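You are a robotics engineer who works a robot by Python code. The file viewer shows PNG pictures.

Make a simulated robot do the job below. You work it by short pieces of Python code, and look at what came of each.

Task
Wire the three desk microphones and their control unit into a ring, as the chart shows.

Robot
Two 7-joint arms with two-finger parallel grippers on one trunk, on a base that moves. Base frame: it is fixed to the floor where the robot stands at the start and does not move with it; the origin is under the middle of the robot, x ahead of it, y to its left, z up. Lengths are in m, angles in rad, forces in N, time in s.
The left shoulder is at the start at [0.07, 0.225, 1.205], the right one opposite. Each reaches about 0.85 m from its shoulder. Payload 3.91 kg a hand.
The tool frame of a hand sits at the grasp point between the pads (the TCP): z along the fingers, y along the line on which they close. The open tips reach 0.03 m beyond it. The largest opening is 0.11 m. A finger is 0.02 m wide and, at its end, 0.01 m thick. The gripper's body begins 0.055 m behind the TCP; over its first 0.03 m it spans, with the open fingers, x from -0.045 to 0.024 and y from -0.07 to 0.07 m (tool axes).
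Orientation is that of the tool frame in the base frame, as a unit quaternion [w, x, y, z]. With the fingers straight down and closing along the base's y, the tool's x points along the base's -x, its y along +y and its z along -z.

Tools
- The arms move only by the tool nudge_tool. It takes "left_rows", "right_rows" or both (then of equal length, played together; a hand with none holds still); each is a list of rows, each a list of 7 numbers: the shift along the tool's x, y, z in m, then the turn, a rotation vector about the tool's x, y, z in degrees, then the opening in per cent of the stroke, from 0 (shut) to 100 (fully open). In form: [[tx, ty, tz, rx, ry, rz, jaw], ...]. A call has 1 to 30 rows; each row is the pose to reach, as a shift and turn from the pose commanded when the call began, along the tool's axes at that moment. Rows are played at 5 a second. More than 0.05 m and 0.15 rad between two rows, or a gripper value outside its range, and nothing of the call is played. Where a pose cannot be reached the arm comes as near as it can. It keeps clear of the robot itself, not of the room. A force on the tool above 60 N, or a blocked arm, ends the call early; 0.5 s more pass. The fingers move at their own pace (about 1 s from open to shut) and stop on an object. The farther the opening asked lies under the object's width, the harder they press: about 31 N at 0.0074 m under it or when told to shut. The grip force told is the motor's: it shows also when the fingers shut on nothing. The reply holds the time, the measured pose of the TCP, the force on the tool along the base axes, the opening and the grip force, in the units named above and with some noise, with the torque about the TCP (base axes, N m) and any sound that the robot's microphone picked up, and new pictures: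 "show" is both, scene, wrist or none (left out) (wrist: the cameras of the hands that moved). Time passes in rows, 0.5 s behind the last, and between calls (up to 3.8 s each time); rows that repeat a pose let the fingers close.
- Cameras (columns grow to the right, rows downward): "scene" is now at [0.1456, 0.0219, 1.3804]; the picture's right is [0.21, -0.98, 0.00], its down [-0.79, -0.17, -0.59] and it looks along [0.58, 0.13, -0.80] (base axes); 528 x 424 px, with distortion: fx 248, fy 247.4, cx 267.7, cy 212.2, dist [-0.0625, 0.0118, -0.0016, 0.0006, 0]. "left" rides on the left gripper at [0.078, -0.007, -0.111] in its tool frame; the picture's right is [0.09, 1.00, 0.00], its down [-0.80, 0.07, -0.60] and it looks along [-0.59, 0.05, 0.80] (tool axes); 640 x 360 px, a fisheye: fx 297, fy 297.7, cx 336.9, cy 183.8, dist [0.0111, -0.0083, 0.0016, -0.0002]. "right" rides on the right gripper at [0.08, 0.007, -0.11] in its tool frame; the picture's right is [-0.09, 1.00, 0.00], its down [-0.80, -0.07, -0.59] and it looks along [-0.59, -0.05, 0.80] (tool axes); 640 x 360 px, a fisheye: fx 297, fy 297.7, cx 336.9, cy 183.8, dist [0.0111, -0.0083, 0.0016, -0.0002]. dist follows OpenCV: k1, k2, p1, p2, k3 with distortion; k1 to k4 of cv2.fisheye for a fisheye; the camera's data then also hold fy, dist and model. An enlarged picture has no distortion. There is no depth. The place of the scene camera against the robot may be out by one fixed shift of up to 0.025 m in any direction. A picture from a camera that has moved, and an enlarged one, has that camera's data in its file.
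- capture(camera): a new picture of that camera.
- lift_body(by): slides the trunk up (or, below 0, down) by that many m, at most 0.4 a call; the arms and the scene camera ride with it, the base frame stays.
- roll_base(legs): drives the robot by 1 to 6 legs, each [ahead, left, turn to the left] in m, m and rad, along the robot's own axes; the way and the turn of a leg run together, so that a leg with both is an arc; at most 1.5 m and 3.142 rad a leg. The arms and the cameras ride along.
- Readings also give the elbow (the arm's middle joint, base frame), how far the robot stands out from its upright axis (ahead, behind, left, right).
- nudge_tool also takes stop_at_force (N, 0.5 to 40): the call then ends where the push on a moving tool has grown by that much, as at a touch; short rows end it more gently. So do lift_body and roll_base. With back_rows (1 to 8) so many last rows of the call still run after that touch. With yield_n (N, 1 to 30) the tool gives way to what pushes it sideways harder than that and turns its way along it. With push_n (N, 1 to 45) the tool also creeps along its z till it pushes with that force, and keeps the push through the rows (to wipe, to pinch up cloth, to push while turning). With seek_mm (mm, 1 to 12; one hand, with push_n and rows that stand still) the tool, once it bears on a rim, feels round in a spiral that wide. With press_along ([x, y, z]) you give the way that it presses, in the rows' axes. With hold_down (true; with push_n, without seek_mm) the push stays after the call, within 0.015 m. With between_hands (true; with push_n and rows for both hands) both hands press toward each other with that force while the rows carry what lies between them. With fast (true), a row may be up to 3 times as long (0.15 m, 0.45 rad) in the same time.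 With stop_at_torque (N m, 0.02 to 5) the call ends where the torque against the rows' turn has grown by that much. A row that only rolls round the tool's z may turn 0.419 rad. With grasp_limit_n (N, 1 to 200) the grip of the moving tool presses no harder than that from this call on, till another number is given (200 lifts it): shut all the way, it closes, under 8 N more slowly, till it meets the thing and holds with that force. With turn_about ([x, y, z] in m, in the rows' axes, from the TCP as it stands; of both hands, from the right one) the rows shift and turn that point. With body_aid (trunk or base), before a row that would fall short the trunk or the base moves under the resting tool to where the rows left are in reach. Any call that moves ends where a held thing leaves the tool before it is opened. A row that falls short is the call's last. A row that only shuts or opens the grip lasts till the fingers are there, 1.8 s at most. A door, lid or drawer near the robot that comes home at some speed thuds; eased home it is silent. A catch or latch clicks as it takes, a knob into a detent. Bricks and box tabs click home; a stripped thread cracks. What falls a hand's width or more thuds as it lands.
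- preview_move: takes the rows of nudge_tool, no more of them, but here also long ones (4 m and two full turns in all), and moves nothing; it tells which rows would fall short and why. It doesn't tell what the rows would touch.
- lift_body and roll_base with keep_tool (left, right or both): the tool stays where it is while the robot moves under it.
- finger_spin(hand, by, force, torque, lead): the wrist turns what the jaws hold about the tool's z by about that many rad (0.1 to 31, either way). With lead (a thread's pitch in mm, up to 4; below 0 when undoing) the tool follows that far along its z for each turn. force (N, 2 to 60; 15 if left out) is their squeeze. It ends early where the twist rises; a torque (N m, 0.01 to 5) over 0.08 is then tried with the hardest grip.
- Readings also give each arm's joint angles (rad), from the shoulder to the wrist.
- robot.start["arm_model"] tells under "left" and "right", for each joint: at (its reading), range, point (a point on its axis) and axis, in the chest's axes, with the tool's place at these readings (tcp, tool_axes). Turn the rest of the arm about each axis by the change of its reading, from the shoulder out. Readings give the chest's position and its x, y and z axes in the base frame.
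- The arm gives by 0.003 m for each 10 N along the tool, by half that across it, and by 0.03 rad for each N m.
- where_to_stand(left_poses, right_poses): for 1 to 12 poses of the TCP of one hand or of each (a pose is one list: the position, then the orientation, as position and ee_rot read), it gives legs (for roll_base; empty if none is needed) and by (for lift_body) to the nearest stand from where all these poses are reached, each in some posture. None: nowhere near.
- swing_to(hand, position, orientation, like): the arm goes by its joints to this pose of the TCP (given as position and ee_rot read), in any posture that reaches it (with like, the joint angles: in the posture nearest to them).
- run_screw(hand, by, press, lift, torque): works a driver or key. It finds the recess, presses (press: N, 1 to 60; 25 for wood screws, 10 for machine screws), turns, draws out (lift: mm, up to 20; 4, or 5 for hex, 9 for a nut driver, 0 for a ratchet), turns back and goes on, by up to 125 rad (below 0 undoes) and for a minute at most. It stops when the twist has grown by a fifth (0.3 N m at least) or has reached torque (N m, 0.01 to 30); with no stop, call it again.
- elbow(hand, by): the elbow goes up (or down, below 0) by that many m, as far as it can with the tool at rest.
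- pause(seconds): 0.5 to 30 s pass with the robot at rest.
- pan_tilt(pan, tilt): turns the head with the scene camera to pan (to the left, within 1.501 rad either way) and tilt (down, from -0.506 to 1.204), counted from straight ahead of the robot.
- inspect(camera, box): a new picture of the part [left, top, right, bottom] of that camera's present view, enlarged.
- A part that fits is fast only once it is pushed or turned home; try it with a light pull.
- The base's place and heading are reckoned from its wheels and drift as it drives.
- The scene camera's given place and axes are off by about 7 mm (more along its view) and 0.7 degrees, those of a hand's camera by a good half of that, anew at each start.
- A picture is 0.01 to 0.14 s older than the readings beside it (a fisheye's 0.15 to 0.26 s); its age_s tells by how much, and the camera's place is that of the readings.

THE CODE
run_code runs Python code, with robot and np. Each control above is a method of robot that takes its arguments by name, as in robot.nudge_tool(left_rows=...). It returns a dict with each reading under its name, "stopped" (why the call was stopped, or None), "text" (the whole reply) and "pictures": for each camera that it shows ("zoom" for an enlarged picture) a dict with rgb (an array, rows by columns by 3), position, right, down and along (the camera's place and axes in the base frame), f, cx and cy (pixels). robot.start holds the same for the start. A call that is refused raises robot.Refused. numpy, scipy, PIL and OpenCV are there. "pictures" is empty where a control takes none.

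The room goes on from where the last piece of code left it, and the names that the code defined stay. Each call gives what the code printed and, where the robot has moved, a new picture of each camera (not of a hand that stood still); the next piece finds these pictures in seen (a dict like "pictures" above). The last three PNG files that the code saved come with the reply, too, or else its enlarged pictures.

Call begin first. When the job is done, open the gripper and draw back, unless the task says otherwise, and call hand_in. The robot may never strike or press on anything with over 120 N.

Request:
begin()

```text
The code runs in /workdir/runs/start0.
clock: 0.0
left_position: [0.4136, 0.4376, 1.0567]
left_ee_rot: [0.0, 0.0, 1.0, -0.001]
left_contact_force: [1.0, 0.2, -0.4]
left_torque: [-0.02, 0.01, 0.03]
left_grip_width: 0.1102
left_gripper_force: 0.0
left_joint angles: [-0.208, 2.119, 0.187, 1.841, -1.36, 0.497, 2.005]
left_elbow: [0.1226, 0.4794, 1.3566]
right_position: [0.3028, -0.0495, 1.1124]
right_ee_rot: [-0.001, 0.001, 1.0, 0.0]
right_contact_force: [0.9, -0.1, 0.0]
right_torque: [0.03, 0.01, 0.01]
right_grip_width: 0.1099
right_gripper_force: 0.0
right_joint angles: [2.4, 0.48, -1.686, 2.257, -1.281, 0.733, -2.869]
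right_elbow: [0.2585, -0.3464, 1.4055]
trunk travel left (down, up): [-0.7, 0.24]
robot x, y, heading: [0.0003, 0.0011, -0.002]
stands out: [0.463, 0.265, 0.558, 0.407]
chest position: [0.0036, 0.0018, 1.2053]
chest axes: [[1.0, 0.0, -0.0031], [0.0, 1.0, -0.0015], [0.0031, 0.0015, 1.0]]
head pan, tilt: [0.215, 0.932]
at 0 s; pictures: scene, right, left
```

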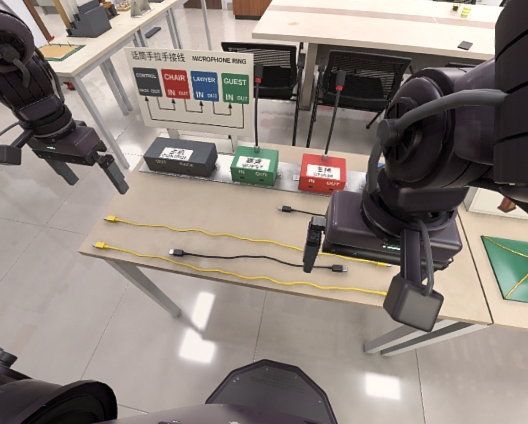

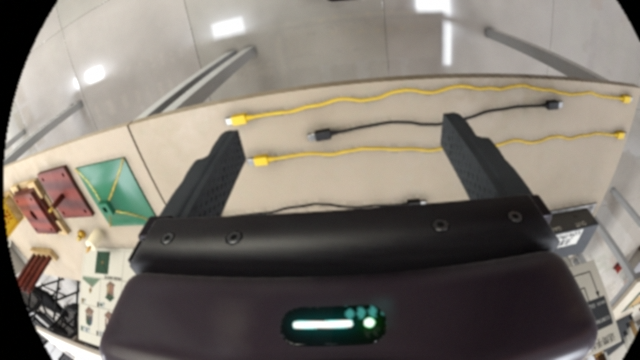

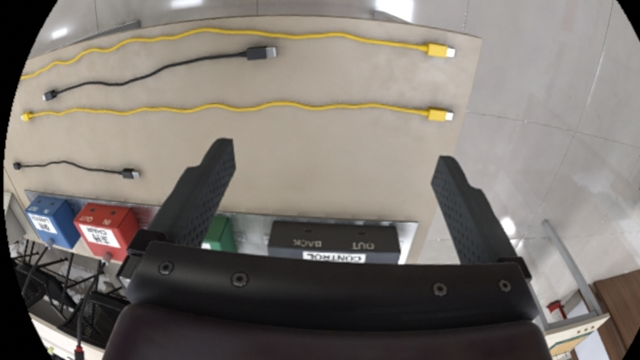

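```python
print(robot.start.keys())
print(robot.start['arm_model'])
for k,p in robot.start['pictures'].items():
    print(k,{a:b for a,b in p.items() if a!='rgb'})
r=robot.inspect(camera='scene',box=[120,40,270,160])
r2=robot.inspect(camera='scene',box=[135,125,285,205])
r3=robot.inspect(camera='scene',box=[260,125,410,225])
print(r['text'])
```

```text
dict_keys(['stopped', 'text', 'clock', 'left_position', 'left_ee_rot', 'left_contact_force', 'left_torque', 'left_grip_width', 'left_gripper_force', 'left_joint angles', 'left_elbow', 'right_position', 'right_ee_rot', 'right_contact_force', 'right_torque', 'right_grip_width', 'right_gripper_force', 'right_joint angles', 'right_elbow', 'trunk travel left (down, up)', 'robot x, y, heading', 'stands out', 'chest position', 'chest axes', 'head pan, tilt', 'pictures', 'arm_model'])
{'left': {'at': [-0.20769, 2.11935, 0.18675, 1.8415, -1.35961, 0.49812, 2.00591], 'range': [[-1.15192, 2.96706], [-0.40143, 2.56563], [-2.56563, 2.56563], [0.03491, 2.51327], [-1.46608, 1.46608], [-2.00713, 2.00713], [-3.00197, 3.00197]], 'point': [[0.0663, 0.1532, 0.0006], [0.0663, 0.2232, 0.0007], [0.0758, 0.3, 0.0468], [0.118, 0.4771, 0.1534], [0.3903, 0.4015, 0.1117], [0.4058, 0.4341, 0.0459], [0.406, 0.4342, -0.0091]], 'axis': [[0.0, -1.0, -0.0015], [0.9791, 0.0003, -0.2032], [-0.106, -0.8526, -0.5117], [0.0113, 0.5136, -0.858], [-0.3679, -0.7957, -0.4811], [-0.9067, 0.4217, -0.0039], [-0.0051, -0.0019, 1.0]], 'slides': [False, False, False, False, False, False, False], 'tcp': [0.4067, 0.4344, -0.1441], 'tool_axes': [[-1.0, 0.0002, -0.0051], [0.0002, 1.0, 0.0019], [0.0051, 0.0019, -1.0]]}, 'right': {'at': [2.3993, 0.48031, -1.68581, 2.25636, -1.2809, 0.73286, -2.8688], 'range': [[-1.15192, 2.96706], [-0.40143, 2.56563], [-2.56563, 2.56563], [0.03491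, 2.51327], [-1.46608, 1.46608], [-2.00713, 2.00713], [-3.00197, 3.00197]], 'point': [[0.0663, -0.1568, 0.0002], [0.0663, -0.2268, 0.0001], [0.1201, -0.2684, 0.059], [0.2534, -0.3481, 0.2017], [0.2468, -0.0663, 0.1551], [0.2954, -0.0526, 0.0997], [0.2957, -0.0525, 0.0447]], 'axis': [[0.0, -1.0, -0.0015], [0.739, 0.001, -0.6737], [0.5975, -0.4631, 0.6547], [-0.6984, 0.1008, 0.7086], [0.712, 0.1991, 0.6734], [-0.2697, 0.9629, 0.0005], [0.0056, 0.0021, -1.0]], 'slides': [False, False, False, False, False, False, False], 'tcp': [0.2965, -0.0522, -0.0903], 'tool_axes': [[-1.0, -0.0003, -0.0056], [-0.0003, 1.0, 0.0021], [0.0056, 0.0021, -1.0]]}}
scene {'position': array([0.1456, 0.0219, 1.3804]), 'right': array([ 2.128e-01, -9.771e-01,  8.000e-04]), 'down': array([-0.7862, -0.1717, -0.5937]), 'along': array([ 0.5803,  0.1257, -0.8047]), 'f': 248.0, 'cx': 267.7, 'cy': 212.2, 'fy': 247.4, 'dist': array([-0.0625,  0.0118, -0.0016,  0.0006,  0.    ]), 'model': 'radial', 'age_s': 0.045}
right {'position': array([ 0.2241, -0.0413,  1.223 ]), 'right': array([8.790e-02, 9.961e-01, 7.000e-04]), 'down': array([ 0.802 , -0.0712,  0.593 ]), 'along': array([ 0.5908, -0.0517, -0.8052]), 'f': 297.0, 'cx': 336.9, 'cy': 183.8, 'fy': 297.7, 'dist': array([ 0.0111, -0.0083,  0.0016, -0.0002]), 'model': 'fisheye', 'age_s': 0.227}
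left {'position': array([0.3338, 0.4306, 1.1685]), 'right': array([-0.0888,  0.996 , -0.0016]), 'down': array([0.8018, 0.0724, 0.5932]), 'along': array([ 0.591 ,  0.0513, -0.8051]), 'f': 297.0, 'cx': 336.9, 'cy': 183.8, 'fy': 297.7, 'dist': array([ 0.0111, -0.0083,  0.0016, -0.0002]), 'model': 'fisheye', 'age_s': 0.183}
3.32 times; it has an f, cx and cy of its own
at 0 s; pictures: 002_zoom.png, 003_zoom.png, 004_zoom.png
```

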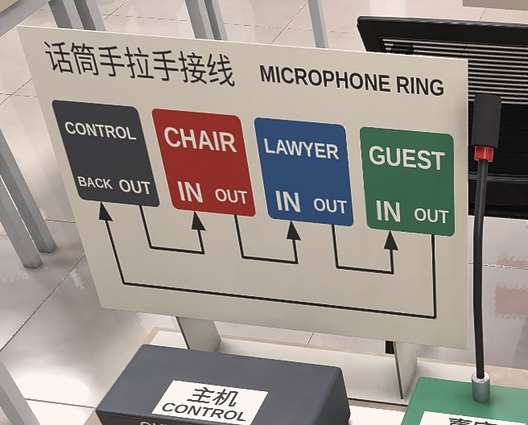

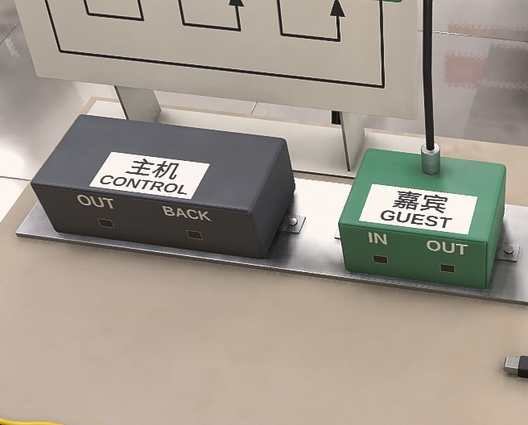

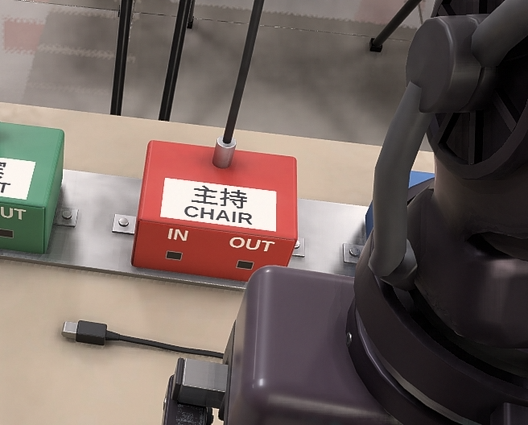

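```python
import numpy as np, cv2
from scipy.spatial.transform import Rotation as Rot
from PIL import Image, ImageDraw
np.set_printoptions(precision=4,suppress=True,linewidth=160)
S={'last':robot.start,'jaw':{'left':100,'right':100}}
def q2R(q): return Rot.from_quat([q[1],q[2],q[3],q[0]]).as_matrix()
def R2q(R):
    q=Rot.from_matrix(R).as_quat(); return [float(q[3]),float(q[0]),float(q[1]),float(q[2])]
def upd(r):
    if 'left_position' in r: S['last']=r
    return r
def pose(h):
    r=S['last']; return np.array(r[h+'_position']),q2R(r[h+'_ee_rot'])
def brief(r,h=None):
    for hh in ([h] if h else ['left','right']):
        print(hh,'p',np.array(r[hh+'_position']),'q',np.array(r[hh+'_ee_rot']),'F',r[hh+'_contact_force'],'T',r[hh+'_torque'],'w',r[hh+'_grip_width'],'gf',r[hh+'_gripper_force'])
    print('stopped',r['stopped'],'clock',r.get('clock'), 'sound', [ (k,v) for k,v in r.items() if 'sound' in k or 'heard' in k])
def mkrows(h,p,R=None,jaw=None,step=0.03,astep=0.1,n=None,start=None):
    p0,R0=start or pose(h)
    if R is None: R=R0
    if jaw is None: jaw=S['jaw'][h]
    d=R0.T@(np.array(p)-p0); rv=Rot.from_matrix(R0.T@R).as_rotvec()
    if n is None: n=int(max(1,np.ceil(np.linalg.norm(d)/step),np.ceil(np.linalg.norm(rv)/astep)))
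    return [list(map(float,np.r_[d*(i/n),np.degrees(rv)*(i/n),jaw])) for i in range(1,n+1)]
def go(h,p,R=None,jaw=None,step=0.03,astep=0.1,hold=0,quiet=False,**kw):
    for it in range(5):
        rows=mkrows(h,p,R,jaw,step,astep)
        more=len(rows)+hold>30
        if more: rows=rows[:30]
        else: rows+= [rows[-1]]*hold
        if jaw is not None: S['jaw'][h]=jaw
        r=upd(getattr(robot,'nudge_tool')(**{h+'_rows':rows},**kw))
        if r['stopped'] or not more: break
    if not quiet: brief(r,h)
    return r
def unproj(pic,u,v):
    fy=pic.get('fy',pic['f'])
    K=np.array([[pic['f'],0,pic['cx']],[0,fy,pic['cy']],[0,0,1]],float)
    pt=np.array([[[u,v]]],float)
    m=pic.get('model')
    if m=='fisheye':
        x,y=(u-pic['cx'])/pic['f'],(v-pic['cy'])/fy
        td=np.hypot(x,y); k=pic['dist']; t=td
        for i in range(20): t=td/(1+k[0]*t**2+k[1]*t**4+k[2]*t**6+k[3]*t**8)
        d=np.array([x/td*np.sin(t),y/td*np.sin(t),np.cos(t)]) if td>1e-9 else np.array([0,0,1.])
    else:
        if pic.get('dist') is not None:
            x,y=cv2.undistortPoints(pt,K,np.array(pic['dist'],float))[0,0]
        else: x,y=(u-pic['cx'])/pic['f'],(v-pic['cy'])/fy
        d=np.array([x,y,1.])
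    w=d[0]*np.array(pic['right'])+d[1]*np.array(pic['down'])+d[2]*np.array(pic['along'])
    return np.array(pic['position']),w/np.linalg.norm(w)
def onz(pic,u,v,z):
    o,d=unproj(pic,u,v); return o+d*(z-o[2])/d[2]
def onplane(pic,u,v,p0,n):
    o,d=unproj(pic,u,v); return o+d*np.dot(np.array(p0)-o,n)/np.dot(d,n)
def proj(pic,P):
    q=np.array(P)-np.array(pic['position'])
    c=np.array([q@pic['right'],q@pic['down'],q@pic['along']])
    fy=pic.get('fy',pic['f'])
    if pic.get('model')=='fisheye':
        rr=np.hypot(c[0],c[1]); t=np.arctan2(rr,c[2]); k=pic['dist']
        td=t*(1+k[0]*t**2+k[1]*t**4+k[2]*t**6+k[3]*t**8)
        return np.array([pic['cx']+pic['f']*td*c[0]/rr,pic['cy']+fy*td*c[1]/rr])
    x,y=c[0]/c[2],c[1]/c[2]
    if pic.get('dist') is not None:
        k1,k2,p1,p2,k3=pic['dist']; r2=x*x+y*y; s=1+k1*r2+k2*r2*r2+k3*r2**3
        x,y=x*s+2*p1*x*y+p2*(r2+2*x*x),y*s+p1*(r2+2*y*y)+2*p2*x*y
    return np.array([pic['cx']+pic['f']*x,pic['cy']+fy*y])
def tri(obs):
    A=np.zeros((3,3));b=np.zeros(3);L=[]
    for pic,u,v in obs:
        o,d=unproj(pic,u,v);M=np.eye(3)-np.outer(d,d);A+=M;b+=M@o;L.append((o,M))
    P=np.linalg.solve(A,b)
    return P,np.array([np.linalg.norm(M@(P-o)) for o,M in L])
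def zoom(cam,box): return robot.inspect(camera=cam,box=[int(b) for b in box])['pictures']['zoom']
def cap(cam): return robot.capture(camera=cam)['pictures'][cam]
st=robot.start['pictures']
DOWN=np.array([[-1,0,0],[0,1,0],[0,0,-1.]])
r=go('right',[0.30,-0.42,1.12])
print(r['text'])
r=upd(robot.pan_tilt(pan=0.0,tilt=0.93))
```

```text
right p [ 0.3014 -0.1376  1.1146] q [-0.001  0.001  1.    -0.001] F [-0.1, 0.3, -1.4] T [-0.01, 0.01, 0.01] w 0.1099 gf 0.0
stopped None clock 2.2 sound []
clock: 2.2
left_position: [0.413, 0.4372, 1.0566]
left_ee_rot: [0.0, 0.0, 1.0, -0.001]
left_contact_force: [1.2, 0.6, 0.1]
left_torque: [-0.04, 0.02, -0.02]
left_grip_width: 0.1102
left_gripper_force: 0.0
left_joint angles: [-0.215, 2.122, 0.188, 1.836, -1.358, 0.501, 2.004]
left_elbow: [0.1228, 0.4794, 1.3563]
right_position: [0.3014, -0.1376, 1.1146]
right_ee_rot: [-0.001, 0.001, 1.0, -0.001]
right_contact_force: [-0.1, 0.3, -1.4]
right_torque: [-0.01, 0.01, 0.01]
right_grip_width: 0.1099
right_gripper_force: 0.0
right_joint angles: [2.962, 0.635, -2.274, 2.438, -0.922, 0.867, -3.012]
right_elbow: [0.1301, -0.3904, 1.4487]
right hand out of reach, approached as far as the arm can: row 4 (row 4: joint 1, 7 at its end (1 is at the shoulder); short by 0.025 m and 0.0 rad)
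right joints allow a turn about the tool's z of: [6.109, 0.0]
trunk travel left (down, up): [-0.7, 0.24]
robot x, y, heading: [0.0003, 0.0011, -0.002]
stands out: [0.463, 0.265, 0.557, 0.467]
chest position: [0.0027, 0.0004, 1.2047]
chest axes: [[1.0, 0.0, -0.0027], [0.0, 1.0, -0.001], [0.0027, 0.001, 1.0]]
head pan, tilt: [0.215, 0.932]
at 3 s; pictures: scene, right
```

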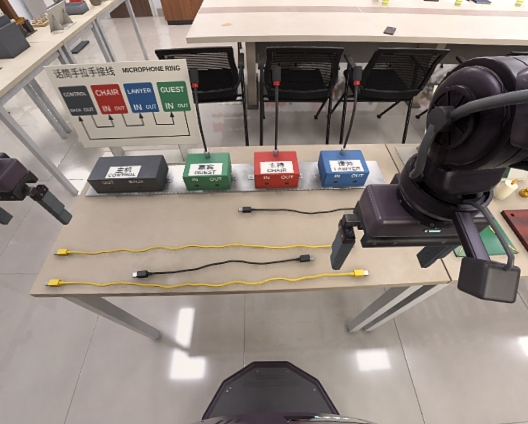

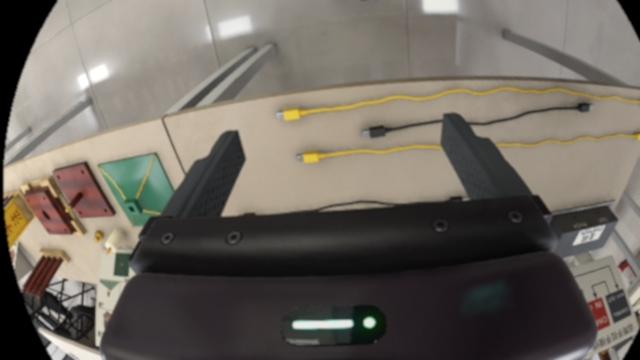

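```python
AM=robot.start['arm_model']
def fk(h,q,chest=None):
    m=AM[h]; R=np.eye(3); t=np.zeros(3); pts=[]
    for i in range(7):
        a=np.array(m['axis'][i]);a/=np.linalg.norm(a);p=np.array(m['point'][i])
        pts.append(R@p+t)
        Ri=Rot.from_rotvec(a*(q[i]-m['at'][i])).as_matrix()
        t=R@(p-Ri@p)+t; R=R@Ri
    P=R@np.array(m['tcp'])+t; T=R@np.array(m['tool_axes']).T
    c=np.array(S['last']['chest position']) if chest is None else np.array(chest)
    return P+c,T,np.array(pts)+c
for h in ['left','right']:
    print(fk(h,S['last'][h+'_joint angles'])[:2],pose(h))
sc0=cap('scene')
zs=[zoom('scene',b) for b in ([35,235,123,305],[290,235,378,305],[175,140,263,210])]
L0=st['left']
for a,b in [((61,252),(437,115)),((55,283),(437,51)),((140,274),(258,53)),((246,210),(129,174))]:
    print(tri([(sc0,*a),(L0,*b)]))
```

```text
(array([0.4098, 0.4359, 1.0607]), array([[-1.    , -0.0003,  0.0033],
       [-0.0003,  1.    ,  0.001 ],
       [-0.0033,  0.001 , -1.    ]])) (array([0.4136, 0.4373, 1.0576]), array([[-1.   ,  0.   ,  0.   ],
       [ 0.   ,  1.   , -0.002],
       [-0.   , -0.002, -1.   ]]))
(array([ 0.2976, -0.1407,  1.1148]), array([[-1.    , -0.0006,  0.0034],
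       [-0.0006,  1.    , -0.0002],
       [-0.0034, -0.0002, -1.    ]])) (array([ 0.3013, -0.1374,  1.1144]), array([[-1.   ,  0.002, -0.002],
       [ 0.002,  1.   , -0.002],
       [ 0.002, -0.002, -1.   ]]))
(array([0.4768, 0.5998, 0.758 ]), array([0.0133, 0.0133]))
(array([0.3869, 0.5872, 0.7359]), array([0.0099, 0.0099]))
(array([0.4067, 0.3343, 0.7713]), array([0.0113, 0.0113]))
(array([0.6164, 0.0669, 0.7784]), array([0.0129, 0.0129]))
at 3 s; pictures: 009_zoom.png, 010_zoom.png, 011_zoom.png
```

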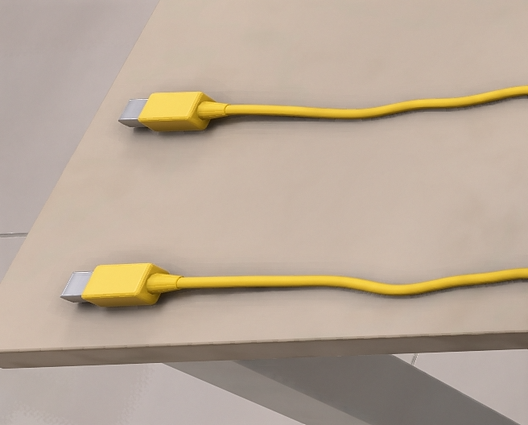

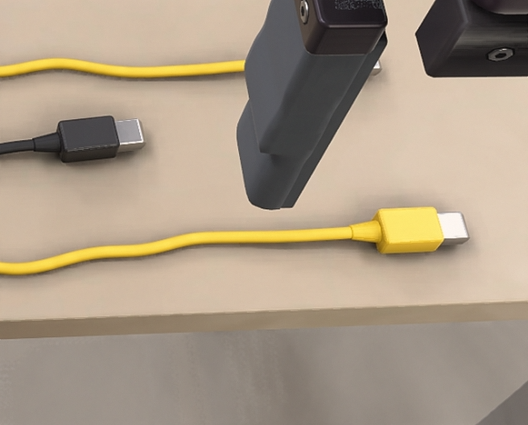

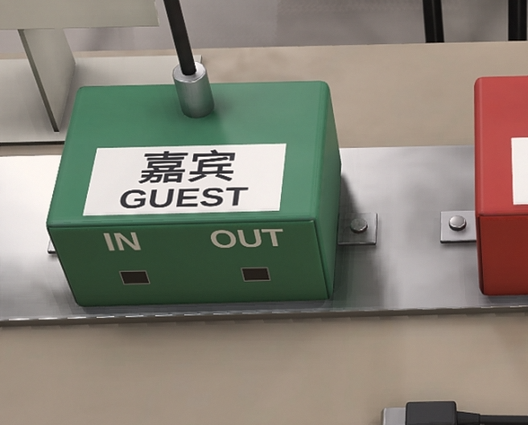

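```python
from scipy.optimize import least_squares
def lims(h): return np.array(AM[h]['range'])
def ik(h,p,R,q0,chest=None,wreg=0.002):
    L=lims(h); mid=L.mean(1); half=(L[:,1]-L[:,0])/2
    def f(q):
        P,T,_=fk(h,q,chest)
        return np.r_[P-p,0.3*Rot.from_matrix(T@R.T).as_rotvec(),wreg*((q-mid)/half)**3]
    s=least_squares(f,np.clip(q0,L[:,0]+1e-3,L[:,1]-1e-3),bounds=(L[:,0],L[:,1]),max_nfev=60)
    e=np.linalg.norm(s.fun[:6]); mar=np.min(np.minimum(s.x-L[:,0],L[:,1]-s.x))
    return s.x,e,mar
rng=np.random.default_rng(0)
def allik(h,p,R,n=14,chest=None):
    L=lims(h);out=[]
    for i in range(n):
        q,e,m=ik(h,np.array(p),R,rng.uniform(L[:,0],L[:,1]),chest)
        if e<0.002 and not any(np.linalg.norm(q-o[0])<0.3 for o in out): out.append((q,e,m))
    return sorted(out,key=lambda o:-o[2])
def Rz(d): return Rot.from_euler('z',d,degrees=True).as_matrix()
def Ry(d): return Rot.from_euler('y',d,degrees=True).as_matrix()
def Rx(d): return Rot.from_euler('x',d,degrees=True).as_matrix()
def ori(yaw=0,tilt=0): return Rz(yaw)@Ry(-tilt)@DOWN   # tilt>0: fingers lean toward heading yaw
print(ori(0,30))
for nm,uv in dict(cOUT=(109,187),cBACK=(134,187),gIN=(197.3,186.2),gOUT=(217.6,185.7),chIN=(266,185),chOUT=(288,184),lIN=(334,183),lOUT=(355,182)).items():
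    print(nm,onz(sc0,*uv,0.78))
for nm,uv in dict(y1L=(61,252),y2L=(55,283),bL=(140,274),bR=(304,258),y2R=(359,273),sL=(246,210),edge=(32,294),edge2=(380,286)).items():
    print(nm,onz(sc0,*uv,0.76))
import time;t=time.time()
for h,p,R in [('right',[0.4136,-0.4373,1.0576],DOWN),('right',[0.68,-0.1,0.79],ori(0,30)),('right',[0.45,-0.2,0.77],ori(-90,30)),('right',[0.45,0.1,0.77],ori(90,30))]:
    print(h,p)
    for q,e,m in allik(h,p,R): print('  ',q,round(m,2),fk(h,q)[2][3])
print(time.time()-t)
```

```text
[[-0.866  0.     0.5  ]
 [ 0.     1.     0.   ]
 [-0.5    0.    -0.866]]
cOUT [0.6953 0.5306 0.78  ]
cBACK [0.6946 0.4436 0.78  ]
gIN [0.697  0.2309 0.78  ]
gOUT [0.699  0.1641 0.78  ]
chIN [0.7018 0.0055 0.78  ]
chOUT [ 0.7062 -0.0669  0.78  ]
lIN [ 0.711  -0.2199  0.78  ]
lOUT [ 0.7159 -0.2914  0.78  ]
y1L [0.4615 0.5972 0.76  ]
y2L [0.369  0.5686 0.76  ]
bL [0.3995 0.3415 0.76  ]
bR [ 0.4486 -0.0994  0.76  ]
y2R [ 0.4035 -0.2426  0.76  ]
sL [0.6141 0.0679 0.76  ]
edge [0.3376 0.6175 0.76  ]
edge2 [ 0.3669 -0.2902  0.76  ]
right [0.4136, -0.4373, 1.0576]
   [-0.19    2.2888  0.0291  1.8602 -1.1412  0.6085  2.0781] 0.28 [ 0.1253 -0.4521  1.395 ]
   [ 2.5799 -0.0846  2.3083  1.9209  0.652   0.7607  2.898 ] 0.1 [ 0.2394 -0.2159  1.4522]
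right [0.68, -0.1, 0.79]
   [ 0.9118  0.2693 -0.9933  0.9739 -0.7378 -0.8317  1.5295] 0.67 [ 0.3083 -0.2897  1.0342]
   [ 1.0485  0.2933 -1.2491  0.9539 -0.7995 -0.6823  1.7718] 0.67 [ 0.3261 -0.2947  1.0649]
   [ 0.8157  0.2349 -0.8231  0.9979 -0.6539 -0.9295  1.3308] 0.64 [ 0.2938 -0.2816  1.013 ]
   [ 0.6739  0.1482 -0.5881  1.0462 -0.4285 -1.0545  0.9492] 0.55 [ 0.2688 -0.2593  0.9826]
right [0.45, -0.2, 0.77]
   [ 1.5987  0.1392 -2.3758  1.4655 -1.2871 -0.0137 -1.808 ] 0.18 [ 0.3683 -0.2542  1.1996]
   [ 0.3268  0.4056 -0.8248  1.6247  0.318  -1.939   1.9315] 0.07 [ 0.1729 -0.3308  0.9428]
right [0.45, 0.1, 0.77]
   [ 1.0634  0.2566 -1.5548  1.3553 -0.8895 -0.1493  0.9057] 0.58 [ 0.3276 -0.2829  1.0623]
7.341529607772827
at 3 s; pictures: none, as the robot has not moved
```

```python
try:
    r=upd(robot.swing_to(hand='right',position=[0.40,-0.42,1.08],orientation=R2q(DOWN),like=[-0.19,2.2,0.0,1.86,-1.2,0.6,2.05]))
    print(r['text'])
except robot.Refused as e: print('refused',e)
```

```text
clock: 10.4
left_position: [0.4121, 0.4372, 1.057]
left_ee_rot: [0.0, 0.0, 1.0, -0.001]
left_contact_force: [-1.1, 0.2, -0.7]
left_torque: [0.0, 0.01, 0.01]
left_grip_width: 0.1102
left_gripper_force: 0.1
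left_joint angles: [-0.209, 2.119, 0.187, 1.838, -1.36, 0.499, 2.004]
left_elbow: [0.1243, 0.48, 1.3579]
right_position: [0.4008, -0.4189, 1.0805]
right_ee_rot: [0.0, -0.002, 1.0, -0.002]
right_contact_force: [0.1, 0.3, 0.3]
right_torque: [0.0, 0.0, 0.02]
right_grip_width: 0.1099
right_gripper_force: 0.2
right_joint angles: [-0.086, 2.244, 0.075, 1.93, -1.269, 0.606, 2.079]
right_elbow: [0.11, -0.4587, 1.3901]
trunk travel left (down, up): [-0.7, 0.24]
robot x, y, heading: [0.0003, 0.0011, -0.002]
stands out: [0.463, 0.265, 0.556, 0.536]
chest position: [0.0028, -0.0001, 1.205]
chest axes: [[1.0, 0.0, -0.0029], [0.0, 1.0, -0.0002], [0.0029, 0.0002, 1.0]]
head pan, tilt: [-0.002, 0.932]
at 10 s; pictures: scene, right
```

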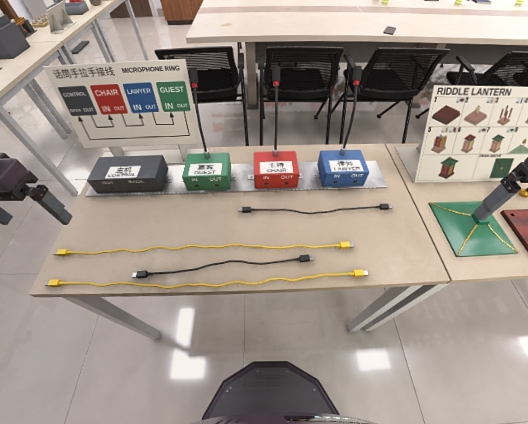

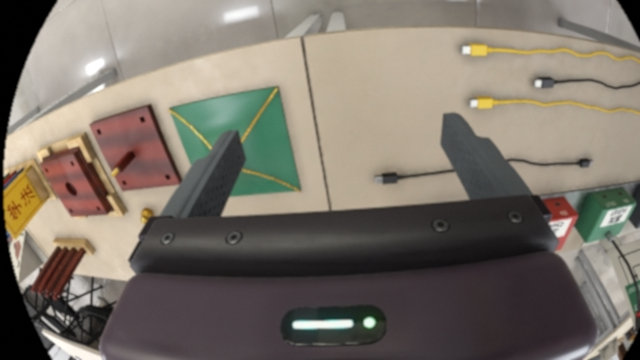

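```python
for p,R in [([0.55,0.46,0.90],ori(0,30)),([0.55,0.2,0.90],ori(0,30))]:
    print(robot.preview_move(left_rows=mkrows('left',p,R))['text'])
r=go('left',[0.55,0.46,0.90],ori(0,30))
print(r['text'])
```

```text
every row is in reach
every row is in reach
left p [0.5491 0.4597 0.9016] q [ 0.258 -0.001  0.966  0.002] F [0.0, 0.5, -0.5] T [0.01, 0.02, 0.0] w 0.1102 gf 0.1
stopped None clock 13.2 sound []
clock: 13.2
left_position: [0.5491, 0.4597, 0.9016]
left_ee_rot: [0.258, -0.001, 0.966, 0.002]
left_contact_force: [0.0, 0.5, -0.5]
left_torque: [0.01, 0.02, 0.0]
left_grip_width: 0.1102
left_gripper_force: 0.1
left_joint angles: [-0.792, 1.986, 0.276, 1.674, -0.511, 0.009, 2.026]
left_elbow: [0.1737, 0.4975, 1.2809]
right_position: [0.4008, -0.4191, 1.0803]
right_ee_rot: [0.0, -0.002, 1.0, -0.002]
right_contact_force: [-1.0, 0.4, 0.3]
right_torque: [-0.03, -0.06, -0.02]
right_grip_width: 0.1099
right_gripper_force: 0.1
right_joint angles: [-0.086, 2.241, 0.073, 1.93, -1.267, 0.602, 2.079]
right_elbow: [0.11, -0.4587, 1.3901]
left joints allow a turn about the tool's z of: [5.411, -1.047]
trunk travel left (down, up): [-0.7, 0.24]
robot x, y, heading: [0.0003, 0.0011, -0.002]
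stands out: [0.573, 0.265, 0.568, 0.536]
chest position: [0.0036, 0.0004, 1.2045]
chest axes: [[1.0, 0.0, -0.0031], [0.0, 1.0, -0.0002], [0.0031, 0.0002, 1.0]]
head pan, tilt: [-0.002, 0.932]
at 13 s; pictures: scene, left
```

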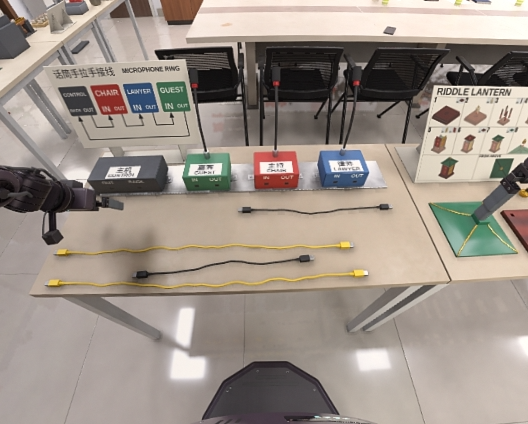

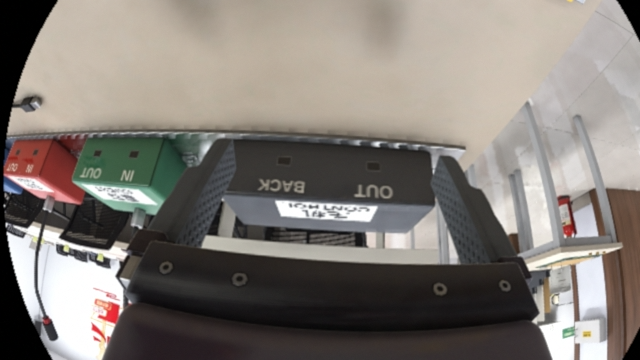

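```python
def zoomat(cam,P,w=107,h=60,base=None):
    base=base or cap(cam)
    u,v=proj(base,P); H,W=base['rgb'].shape[:2]
    l=int(np.clip(round(u-w/2),0,W-w)); t=int(np.clip(round(v-h/2),0,H-h))
    return zoom(cam,[l,t,l+w,t+h])
def save(imgs,name,cols=1):
    imgs=[i['rgb'] if isinstance(i,dict) else i for i in imgs]
    H=max(i.shape[0] for i in imgs);W=max(i.shape[1] for i in imgs)
    rows=(len(imgs)+cols-1)//cols
    out=np.zeros((H*rows,W*cols,3),np.uint8)
    for k,i in enumerate(imgs): out[(k//cols)*H:(k//cols)*H+i.shape[0],(k%cols)*W:(k%cols)*W+i.shape[1]]=i
    Image.fromarray(out).save(name)
def snap(h):
    r=upd(robot.pause(seconds=0.5)); c=cap(h); c['tcp']=pose(h); return c
V=[]
def view(h,Ps,**kw):
    c=snap(h); zs=[zoomat(h,P,base=c,**kw) for P in Ps]
    for z in zs: z['tcp']=c['tcp']
    return c,zs
c=snap('left')
g1=onz(c,373,166,0.78);g2=onz(c,284,160,0.78);print(g1,g2)
V.append(view('left',[g1,g2]))
print({a:b for a,b in V[0][1][0].items() if a!='rgb'})
go('left',[0.60,0.49,0.84],ori(0,30))
V.append(view('left',[g1,g2]))
save([z for v in V for z in v[1]],'a.png',2)
```

```text
[0.7619 0.5176 0.78  ] [0.763  0.4023 0.78  ]
{'position': array([0.425 , 0.4512, 0.958 ]), 'right': array([-0.0788,  0.9961, -0.0406]), 'down': array([0.4006, 0.0689, 0.9137]), 'along': array([ 0.9129,  0.0557, -0.4043]), 'f': 1715.5, 'cx': 98.7, 'cy': 426.8, 'age_s': 0.213, 'tcp': (array([0.5493, 0.4597, 0.9016]), array([[-0.8678, -0.0024,  0.4969],
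       [-0.0014,  1.    ,  0.0024],
       [-0.4969,  0.0014, -0.8678]]))}
left p [0.6006 0.4894 0.8389] q [0.26  0.003 0.966 0.001] F [0.6, -0.4, 0.4] T [0.01, 0.01, 0.0] w 0.1102 gf 0.1
stopped None clock 15.5 sound []
at 16 s; pictures: scene, left, a.png
```

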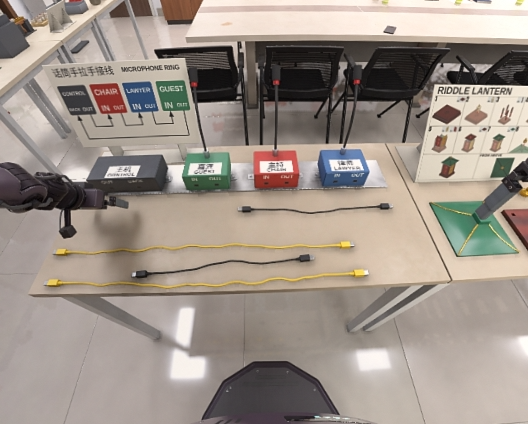

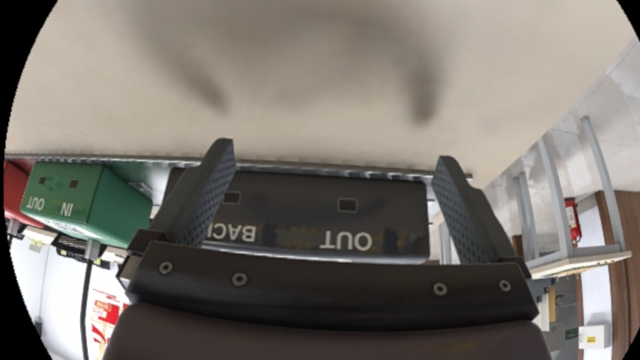

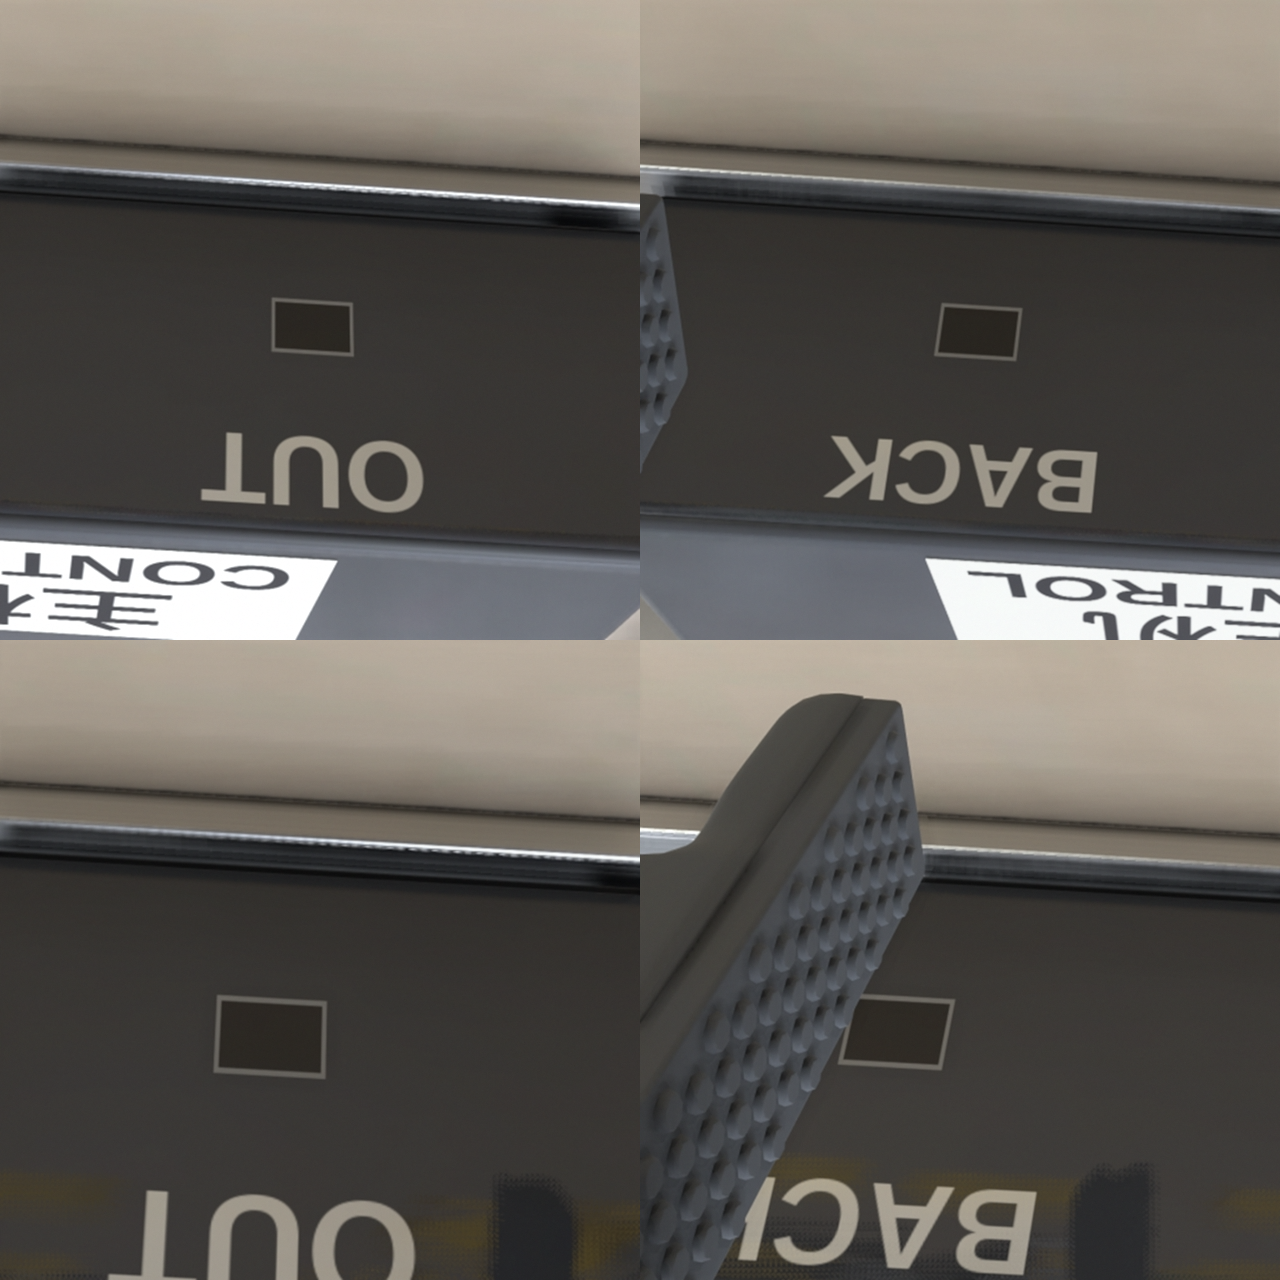

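```python
P1,e=tri([(V[0][1][0],312.5,326.5),(V[1][1][0],270.5,396.5)]);print(P1,e)
P2,e=tri([(V[0][1][1],338.5,331.5),(V[1][1][1],257,392)]);print(P2,e)
for v in V: 
    p,R=v[0]['tcp'];print(R.T@(v[0]['position']-p),R.T@v[0]['along'],R.T@v[0]['right'])
```

```text
[0.6813 0.5025 0.8232] [0.0001 0.0001]
[0.6861 0.4141 0.8219] [0.0003 0.0003]
[ 0.0799 -0.0081 -0.1107] [-0.5914  0.0529  0.8046] [ 0.0871  0.9962 -0.0015]
[ 0.0786 -0.0065 -0.1114] [-0.5924  0.0514  0.804 ] [0.0872 0.9963 0.0006]
at 16 s; pictures: none, as the robot has not moved
```

```python
def projN(pic,P):
    q=P-np.array(pic['position'])
    c=np.stack([q@pic['right'],q@pic['down'],q@pic['along']],-1)
    fy=pic.get('fy',pic['f'])
    if pic.get('model')=='fisheye':
        rr=np.hypot(c[...,0],c[...,1])+1e-12; t=np.arctan2(rr,c[...,2]); k=pic['dist']
        td=t*(1+k[0]*t**2+k[1]*t**4+k[2]*t**6+k[3]*t**8)
        return pic['cx']+pic['f']*td*c[...,0]/rr,pic['cy']+fy*td*c[...,1]/rr
    x,y=c[...,0]/c[...,2],c[...,1]/c[...,2]
    if pic.get('dist') is not None:
        k1,k2,p1,p2,k3=pic['dist']; r2=x*x+y*y; s=1+k1*r2+k2*r2*r2+k3*r2**3
        x,y=x*s+2*p1*x*y+p2*(r2+2*x*x),y*s+p1*(r2+2*y*y)+2*p2*x*y
    return pic['cx']+pic['f']*x,pic['cy']+fy*y
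def rect(pic,P0,ex,ey,W=0.06,H=0.06,res=0.0001,grid=None):
    nw,nh=int(round(W/res/2)),int(round(H/res/2))
    a,b=np.meshgrid(np.arange(-nw,nw+1)*res,np.arange(-nh,nh+1)*res)
    P=np.array(P0)+a[...,None]*np.array(ex)+b[...,None]*np.array(ey)
    u,v=projN(pic,P)
    im=cv2.remap(np.ascontiguousarray(pic['rgb']),u.astype(np.float32),v.astype(np.float32),cv2.INTER_CUBIC)
    if grid:
        ov=im.copy(); g=grid/res
        for k in range(-int(nw/g),int(nw/g)+1): cv2.line(ov,(int(round(nw+k*g)),0),(int(round(nw+k*g)),2*nh),(255,0,0) if k==0 else (0,255,255),1)
        for k in range(-int(nh/g),int(nh/g)+1): cv2.line(ov,(0,int(round(nh+k*g))),(2*nw,int(round(nh+k*g))),(255,0,0) if k==0 else (0,255,255),1)
        im=cv2.addWeighted(im,0.6,ov,0.4,0)
    return im
FEX=np.array([0,-1.,0]);FEY=np.array([0,0,-1.])
save([rect(V[0][1][0],P1,FEX,FEY,0.04,0.04,grid=0.005),rect(V[1][1][0],P1,FEX,FEY,0.04,0.04,grid=0.005),rect(V[0][1][1],P2,FEX,FEY,0.04,0.04,grid=0.005)],'a.png',3)
```

```text
at 16 s; pictures: a.png
```

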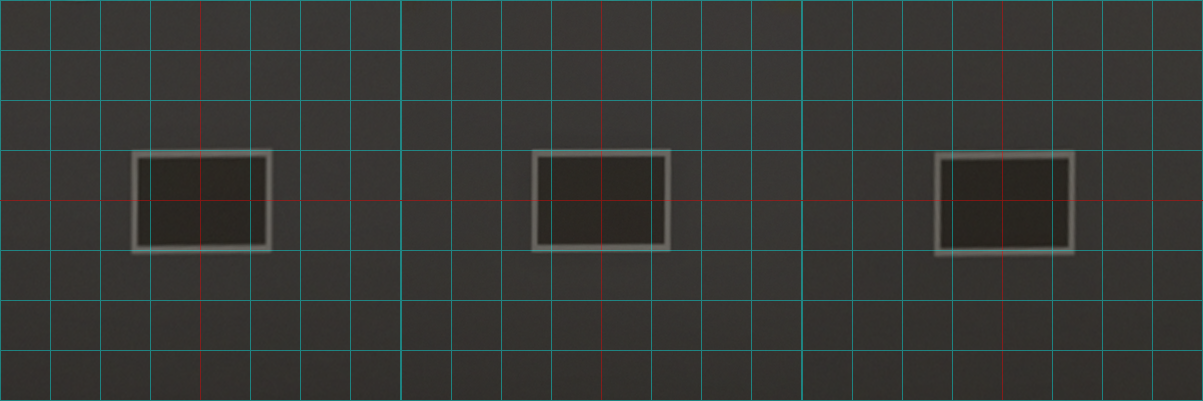

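```python
def tmpl(res=0.0001):
    n=101; a,b=np.meshgrid(np.arange(-n,n+1)*res,np.arange(-80,81)*res)
    t=np.full(a.shape,0.35,np.float32)
    t[(abs(a)<0.0070)&(abs(b)<0.0051)]=1; t[(abs(a)<0.0064)&(abs(b)<0.0044)]=0.1
    return cv2.GaussianBlur(t,(0,0),2)
TM=tmpl()
def findsock(pic,P,W=0.05):
    im=rect(pic,P,FEX,FEY,W,W)
    g=im.astype(np.float32).mean(2)
    m=cv2.matchTemplate(g,TM,cv2.TM_CCOEFF_NORMED)
    _,s,_,(x,y)=cv2.minMaxLoc(m)
    x+=TM.shape[1]//2;y+=TM.shape[0]//2
    Q=np.array(P)+FEX*(x-im.shape[1]//2)*1e-4+FEY*(y-im.shape[0]//2)*1e-4
    im2=rect(pic,Q,FEX,FEY,0.024,0.02,res=0.00015)
    return proj(pic,Q),s,Q,im2
SK={'cOUT':P1,'cBACK':P2}
OBS=[]
def tcpavg(h,n=3):
    ps=[];Rs=[]
    for i in range(n):
        upd(robot.pause(seconds=0.5));p,R=pose(h);ps.append(p);Rs.append(R)
    return np.mean(ps,0),Rot.from_matrix(np.array(Rs)).mean().as_matrix()
def look(h,names,n=2):
    T=tcpavg(h,n); c=cap(h); out=[]
    for nm in names:
        u,v=proj(c,SK[nm])
        if not(60<u<600 and 10<v<260): continue
        z=zoomat(h,SK[nm],base=c,w=107,h=107); z['tcp']=T; z['hand']=h
        uv,s,Q,im=findsock(z,SK[nm])
        OBS.append(dict(h=h,nm=nm,pic=z,uv=uv,s=s,im=im,Q=Q)); out.append(OBS[-1])
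        print(len(OBS)-1,nm,round(s,2),Q)
    return out
for p,R in [([0.59,0.455,0.87],ori(0,30)),([0.59,0.46,0.88],ori(-30,30)),([0.59,0.45,0.88],ori(30,30)),([0.62,0.455,0.90],ori(0,10)),([0.58,0.45,0.88],ori(0,48)),([0.58,0.46,0.89],ori(0,35)@Rz(30)),([0.58,0.45,0.89],ori(0,35)@Rz(-30))]:
    r=go('left',p,R,quiet=True)
    if r['stopped'] or 'out of reach' in r['text']: print(r['text'])
    look('left',['cOUT','cBACK'])
save([o['im'] for o in OBS],'a.png',7)
```

```text
0 cOUT 0.96 [0.6813 0.5017 0.8231]
1 cBACK 0.95 [0.6861 0.4135 0.8217]
2 cOUT 0.9 [0.6813 0.5023 0.8231]
3 cBACK 0.96 [0.6861 0.4137 0.8216]
4 cOUT 0.96 [0.6813 0.4996 0.824 ]
5 cBACK 0.6 [0.6861 0.4124 0.8222]
6 cOUT 0.93 [0.6813 0.4997 0.8287]
7 cBACK 0.95 [0.6861 0.4137 0.8258]
8 cOUT 0.92 [0.6813 0.5027 0.82  ]
9 cBACK 0.9 [0.6861 0.4134 0.8192]
10 cOUT 0.96 [0.6813 0.4999 0.8218]
11 cBACK 0.94 [0.6861 0.4108 0.8202]
12 cOUT 0.95 [0.6813 0.5053 0.8231]
13 cBACK 0.93 [0.6861 0.4172 0.8215]
at 36 s; pictures: scene, left, a.png
```

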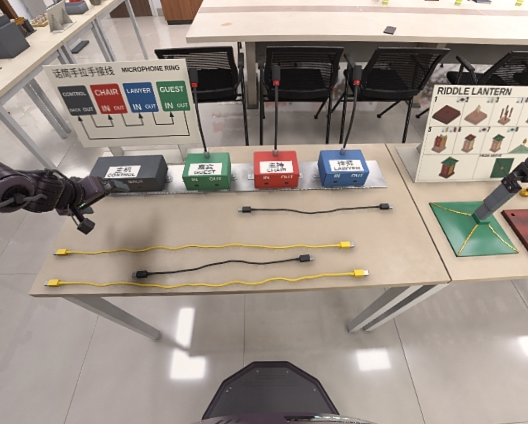

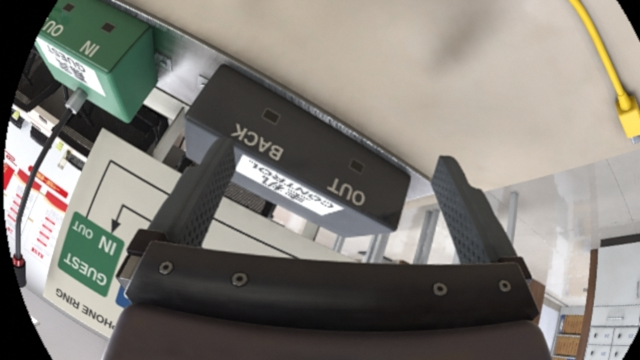

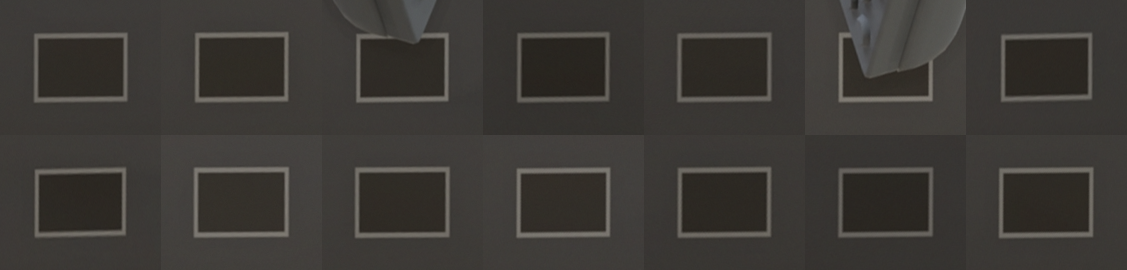

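```python
NOM={}
def nominal(h):
    t=[];M=[]
    for o in OBS:
        if o['h']!=h: continue
        p,R=o['pic']['tcp'];c=o['pic']
        t.append(R.T@(c['position']-p));M.append(R.T@np.array([c['right'],c['down'],c['along']]).T)
    NOM[h]=(np.mean(t,0),Rot.from_matrix(np.array(M)).mean().as_matrix())
nominal('left');print(NOM)
CAL={'left':np.zeros(6),'right':np.zeros(6)}
def fix(pic,h=None,x=None,T=None):
    h=h or pic['hand']; x=CAL[h] if x is None else x
    p,R=T or pic['tcp']; t,M=NOM[h]
    C=R@Rot.from_rotvec(x[3:]).as_matrix()@M
    q=dict(pic); q['position']=p+R@(t+x[:3]); q['right'],q['down'],q['along']=C.T; q['hand']=h
    return q
def bundle(h,obs,show=True):
    names=sorted({o['nm'] for o in obs})
    def f(x):
        res=[]
        for o in obs:
            P=x[6+3*names.index(o['nm']):][:3]; pic=fix(o['pic'],h,x[:6])
            res+=list((proj(pic,P)-o['uv'])/pic['f']*np.linalg.norm(P-pic['position'])*1000)
        return np.r_[res,x[:3]/0.004*0.3,x[3:6]/0.007*0.3]
    s=least_squares(f,np.r_[CAL[h],np.concatenate([SK[n] for n in names])],x_scale=0.001)
    cov=np.linalg.inv(s.jac.T@s.jac)*0.3**2
    if show:
        print('cal',s.x[:6],'sd',np.sqrt(np.diag(cov))[:6]);print('res mm',np.round(s.fun[:-6],1))
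        for i,n in enumerate(names): print(n,s.x[6+3*i:9+3*i])
    return s.x[:6],{n:s.x[6+3*i:9+3*i] for i,n in enumerate(names)}
x,sk=bundle('left',[o for o in OBS if o['s']>0.8])
r=go('left',[0.59,0.19,0.87],ori(0,30))
```

```text
{'left': (array([ 0.0797, -0.0077, -0.1112]), array([[ 0.0882, -0.8013, -0.5917],
       [ 0.9961,  0.0708,  0.0525],
       [-0.0002, -0.5941,  0.8044]]))}
cal [ 0.0068 -0.0003  0.007   0.0066 -0.0052 -0.015 ] sd [0.0012 0.0014 0.0014 0.0049 0.0047 0.0044]
res mm [-0.1 -0.2  0.  -0.1 -0.4 -0.2 -0.3 -0.2 -0.6 -0.1  0.7 -0.2  0.4 -0.  -0.2 -0.4 -0.5 -0.6  0.4  0.5  0.4  0.5  0.3  0.5  0.   0.4]
cBACK [0.6875 0.4132 0.8125]
cOUT [0.684  0.503  0.8117]
left p [0.5893 0.2187 0.8735] q [ 0.263 -0.028  0.964 -0.008] F [0.3, -0.1, 0.1] T [0.0, -0.01, -0.04] w 0.1102 gf 0.1
stopped None clock 38.7 sound []
at 39 s; pictures: scene, left
```

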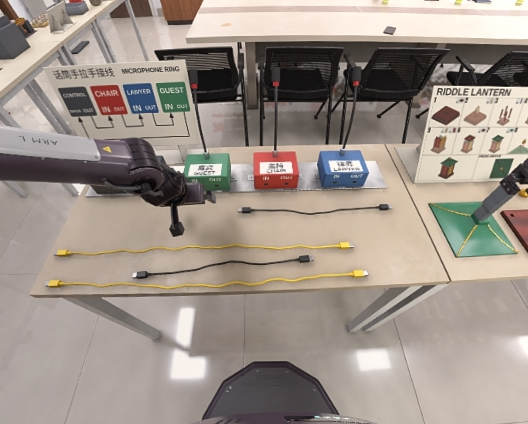

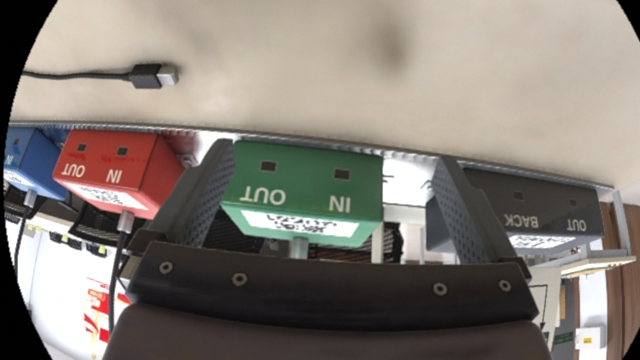

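```python
print(r['text'])
CAL['left']=x; SK.update(sk)
for p,R in [([0.66,0.2,0.83],ori(0,30)),([0.66,0.5,0.83],ori(0,30)),([0.66,0.0,0.83],ori(0,30)),([0.45,0.55,0.81],ori(90,30)),([0.4,0.32,0.81],ori(90,30)),([0.6,0.06,0.81],ori(90,30)),([0.45,-0.1,0.81],ori(-90,30))]:
    print(p)
    for q,e,m in allik('left',p,R,n=10)[:4]: print('  ',q,round(m,2),fk('left',q)[2][3])
```

```text
clock: 38.7
left_position: [0.5893, 0.2187, 0.8735]
left_ee_rot: [0.263, -0.028, 0.964, -0.008]
left_contact_force: [0.3, -0.1, 0.1]
left_torque: [0.0, -0.01, -0.04]
left_grip_width: 0.1102
left_gripper_force: 0.1
left_joint angles: [-1.164, 2.548, 0.628, 1.744, -0.572, -0.253, 2.697]
left_elbow: [0.3117, 0.381, 1.2929]
left hand out of reach, approached as far as the arm can: row 9 (row 9: joint 1, 2 at its end (1 is at the shoulder); short by 0.029 m and 0.052 rad)
right_position: [0.4003, -0.4202, 1.0791]
right_ee_rot: [0.0, -0.002, 1.0, -0.001]
right_contact_force: [0.0, -0.3, -0.2]
right_torque: [-0.03, 0.0, 0.02]
right_grip_width: 0.1099
right_gripper_force: 0.2
right_joint angles: [-0.084, 2.239, 0.072, 1.934, -1.265, 0.599, 2.08]
right_elbow: [0.1049, -0.4591, 1.3921]
left joints allow a turn about the tool's z of: [5.585, -0.175]
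trunk travel left (down, up): [-0.7, 0.24]
robot x, y, heading: [0.0003, 0.0011, -0.002]
stands out: [0.616, 0.265, 0.462, 0.538]
chest position: [0.005, -0.0011, 1.2066]
chest axes: [[1.0, 0.0, -0.0037], [0.0, 1.0, 0.0007], [0.0037, -0.0007, 1.0]]
head pan, tilt: [-0.002, 0.932]
[0.66, 0.2, 0.83]
   [ 0.5098  0.2572 -0.2498  1.311  -0.654  -1.1565  0.8733] 0.66 [0.2313 0.294  0.963 ]
   [ 0.809   0.5324 -0.7956  1.2483 -0.9335 -0.8263  1.5527] 0.53 [0.2739 0.3623 1.0348]
[0.66, 0.5, 0.83]
   [ 0.6571  0.4383  0.3834  0.8341 -0.7144 -1.025   0.1708] 0.75 [0.2506 0.3565 1.0068]
   [ 1.0918  0.8956 -1.1939  0.7804 -0.8433 -0.0762  1.3068] 0.62 [0.2544 0.4448 1.1216]
   [ 0.9892  0.8623 -0.932   0.7534 -0.8981 -0.197   1.1652] 0.57 [0.2516 0.4396 1.1042]
   [ 1.1226  0.0648  1.2483  0.7649  0.8761 -0.8275 -1.9134] 0.47 [0.3432 0.2606 1.0846]
[0.66, 0.0, 0.83]
   [ 0.8568  0.0757 -0.857   1.0261 -0.7037 -1.094   1.4655] 0.48 [0.3075 0.2299 1.0212]
   [ 0.625  -0.0642 -0.605   1.1187 -0.024  -1.2404  0.6315] 0.34 [0.2602 0.1918 0.9752]
[0.45, 0.55, 0.81]
   [ 0.0379  0.5287  0.1418  1.5379  0.3073 -1.5739  1.1012] 0.43 [0.1017 0.3763 0.9509]
   [ 1.4404 -0.2245  1.9729  1.5037  0.6341  0.0581 -1.2732] 0.18 [0.3646 0.1733 1.1617]
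   [ 1.4898  1.1357 -2.0184  1.3839 -1.2031 -0.4418 -2.8407] 0.16 [0.2131 0.4866 1.1879]
[0.4, 0.32, 0.81]
   [ 1.7466  0.5929 -2.4227  1.8498 -1.301  -0.2329 -1.8985] 0.14 [0.3262 0.3787 1.2383]
   [-0.0337  0.6214 -0.4135  1.9609  0.2448 -1.9058  1.7718] 0.1 [0.082  0.3906 0.9584]
[0.6, 0.06, 0.81]
   [ 0.8447 -0.1848 -0.8127  0.6882  0.312  -1.7758  1.8791] 0.22 [0.2996 0.1529 1.0241]
   [ 1.2798 -0.4014  2.3332  0.1239  0.9622  1.3022 -0.1301] 0.0 [0.3376 0.1183 1.1138]
[0.45, -0.1, 0.81]
   [ 1.1779  0.2966 -1.6057  1.4706 -0.9014 -0.1069  1.0342] 0.56 [0.3419 0.2907 1.0955]
at 39 s; pictures: none, as the robot has not moved
```

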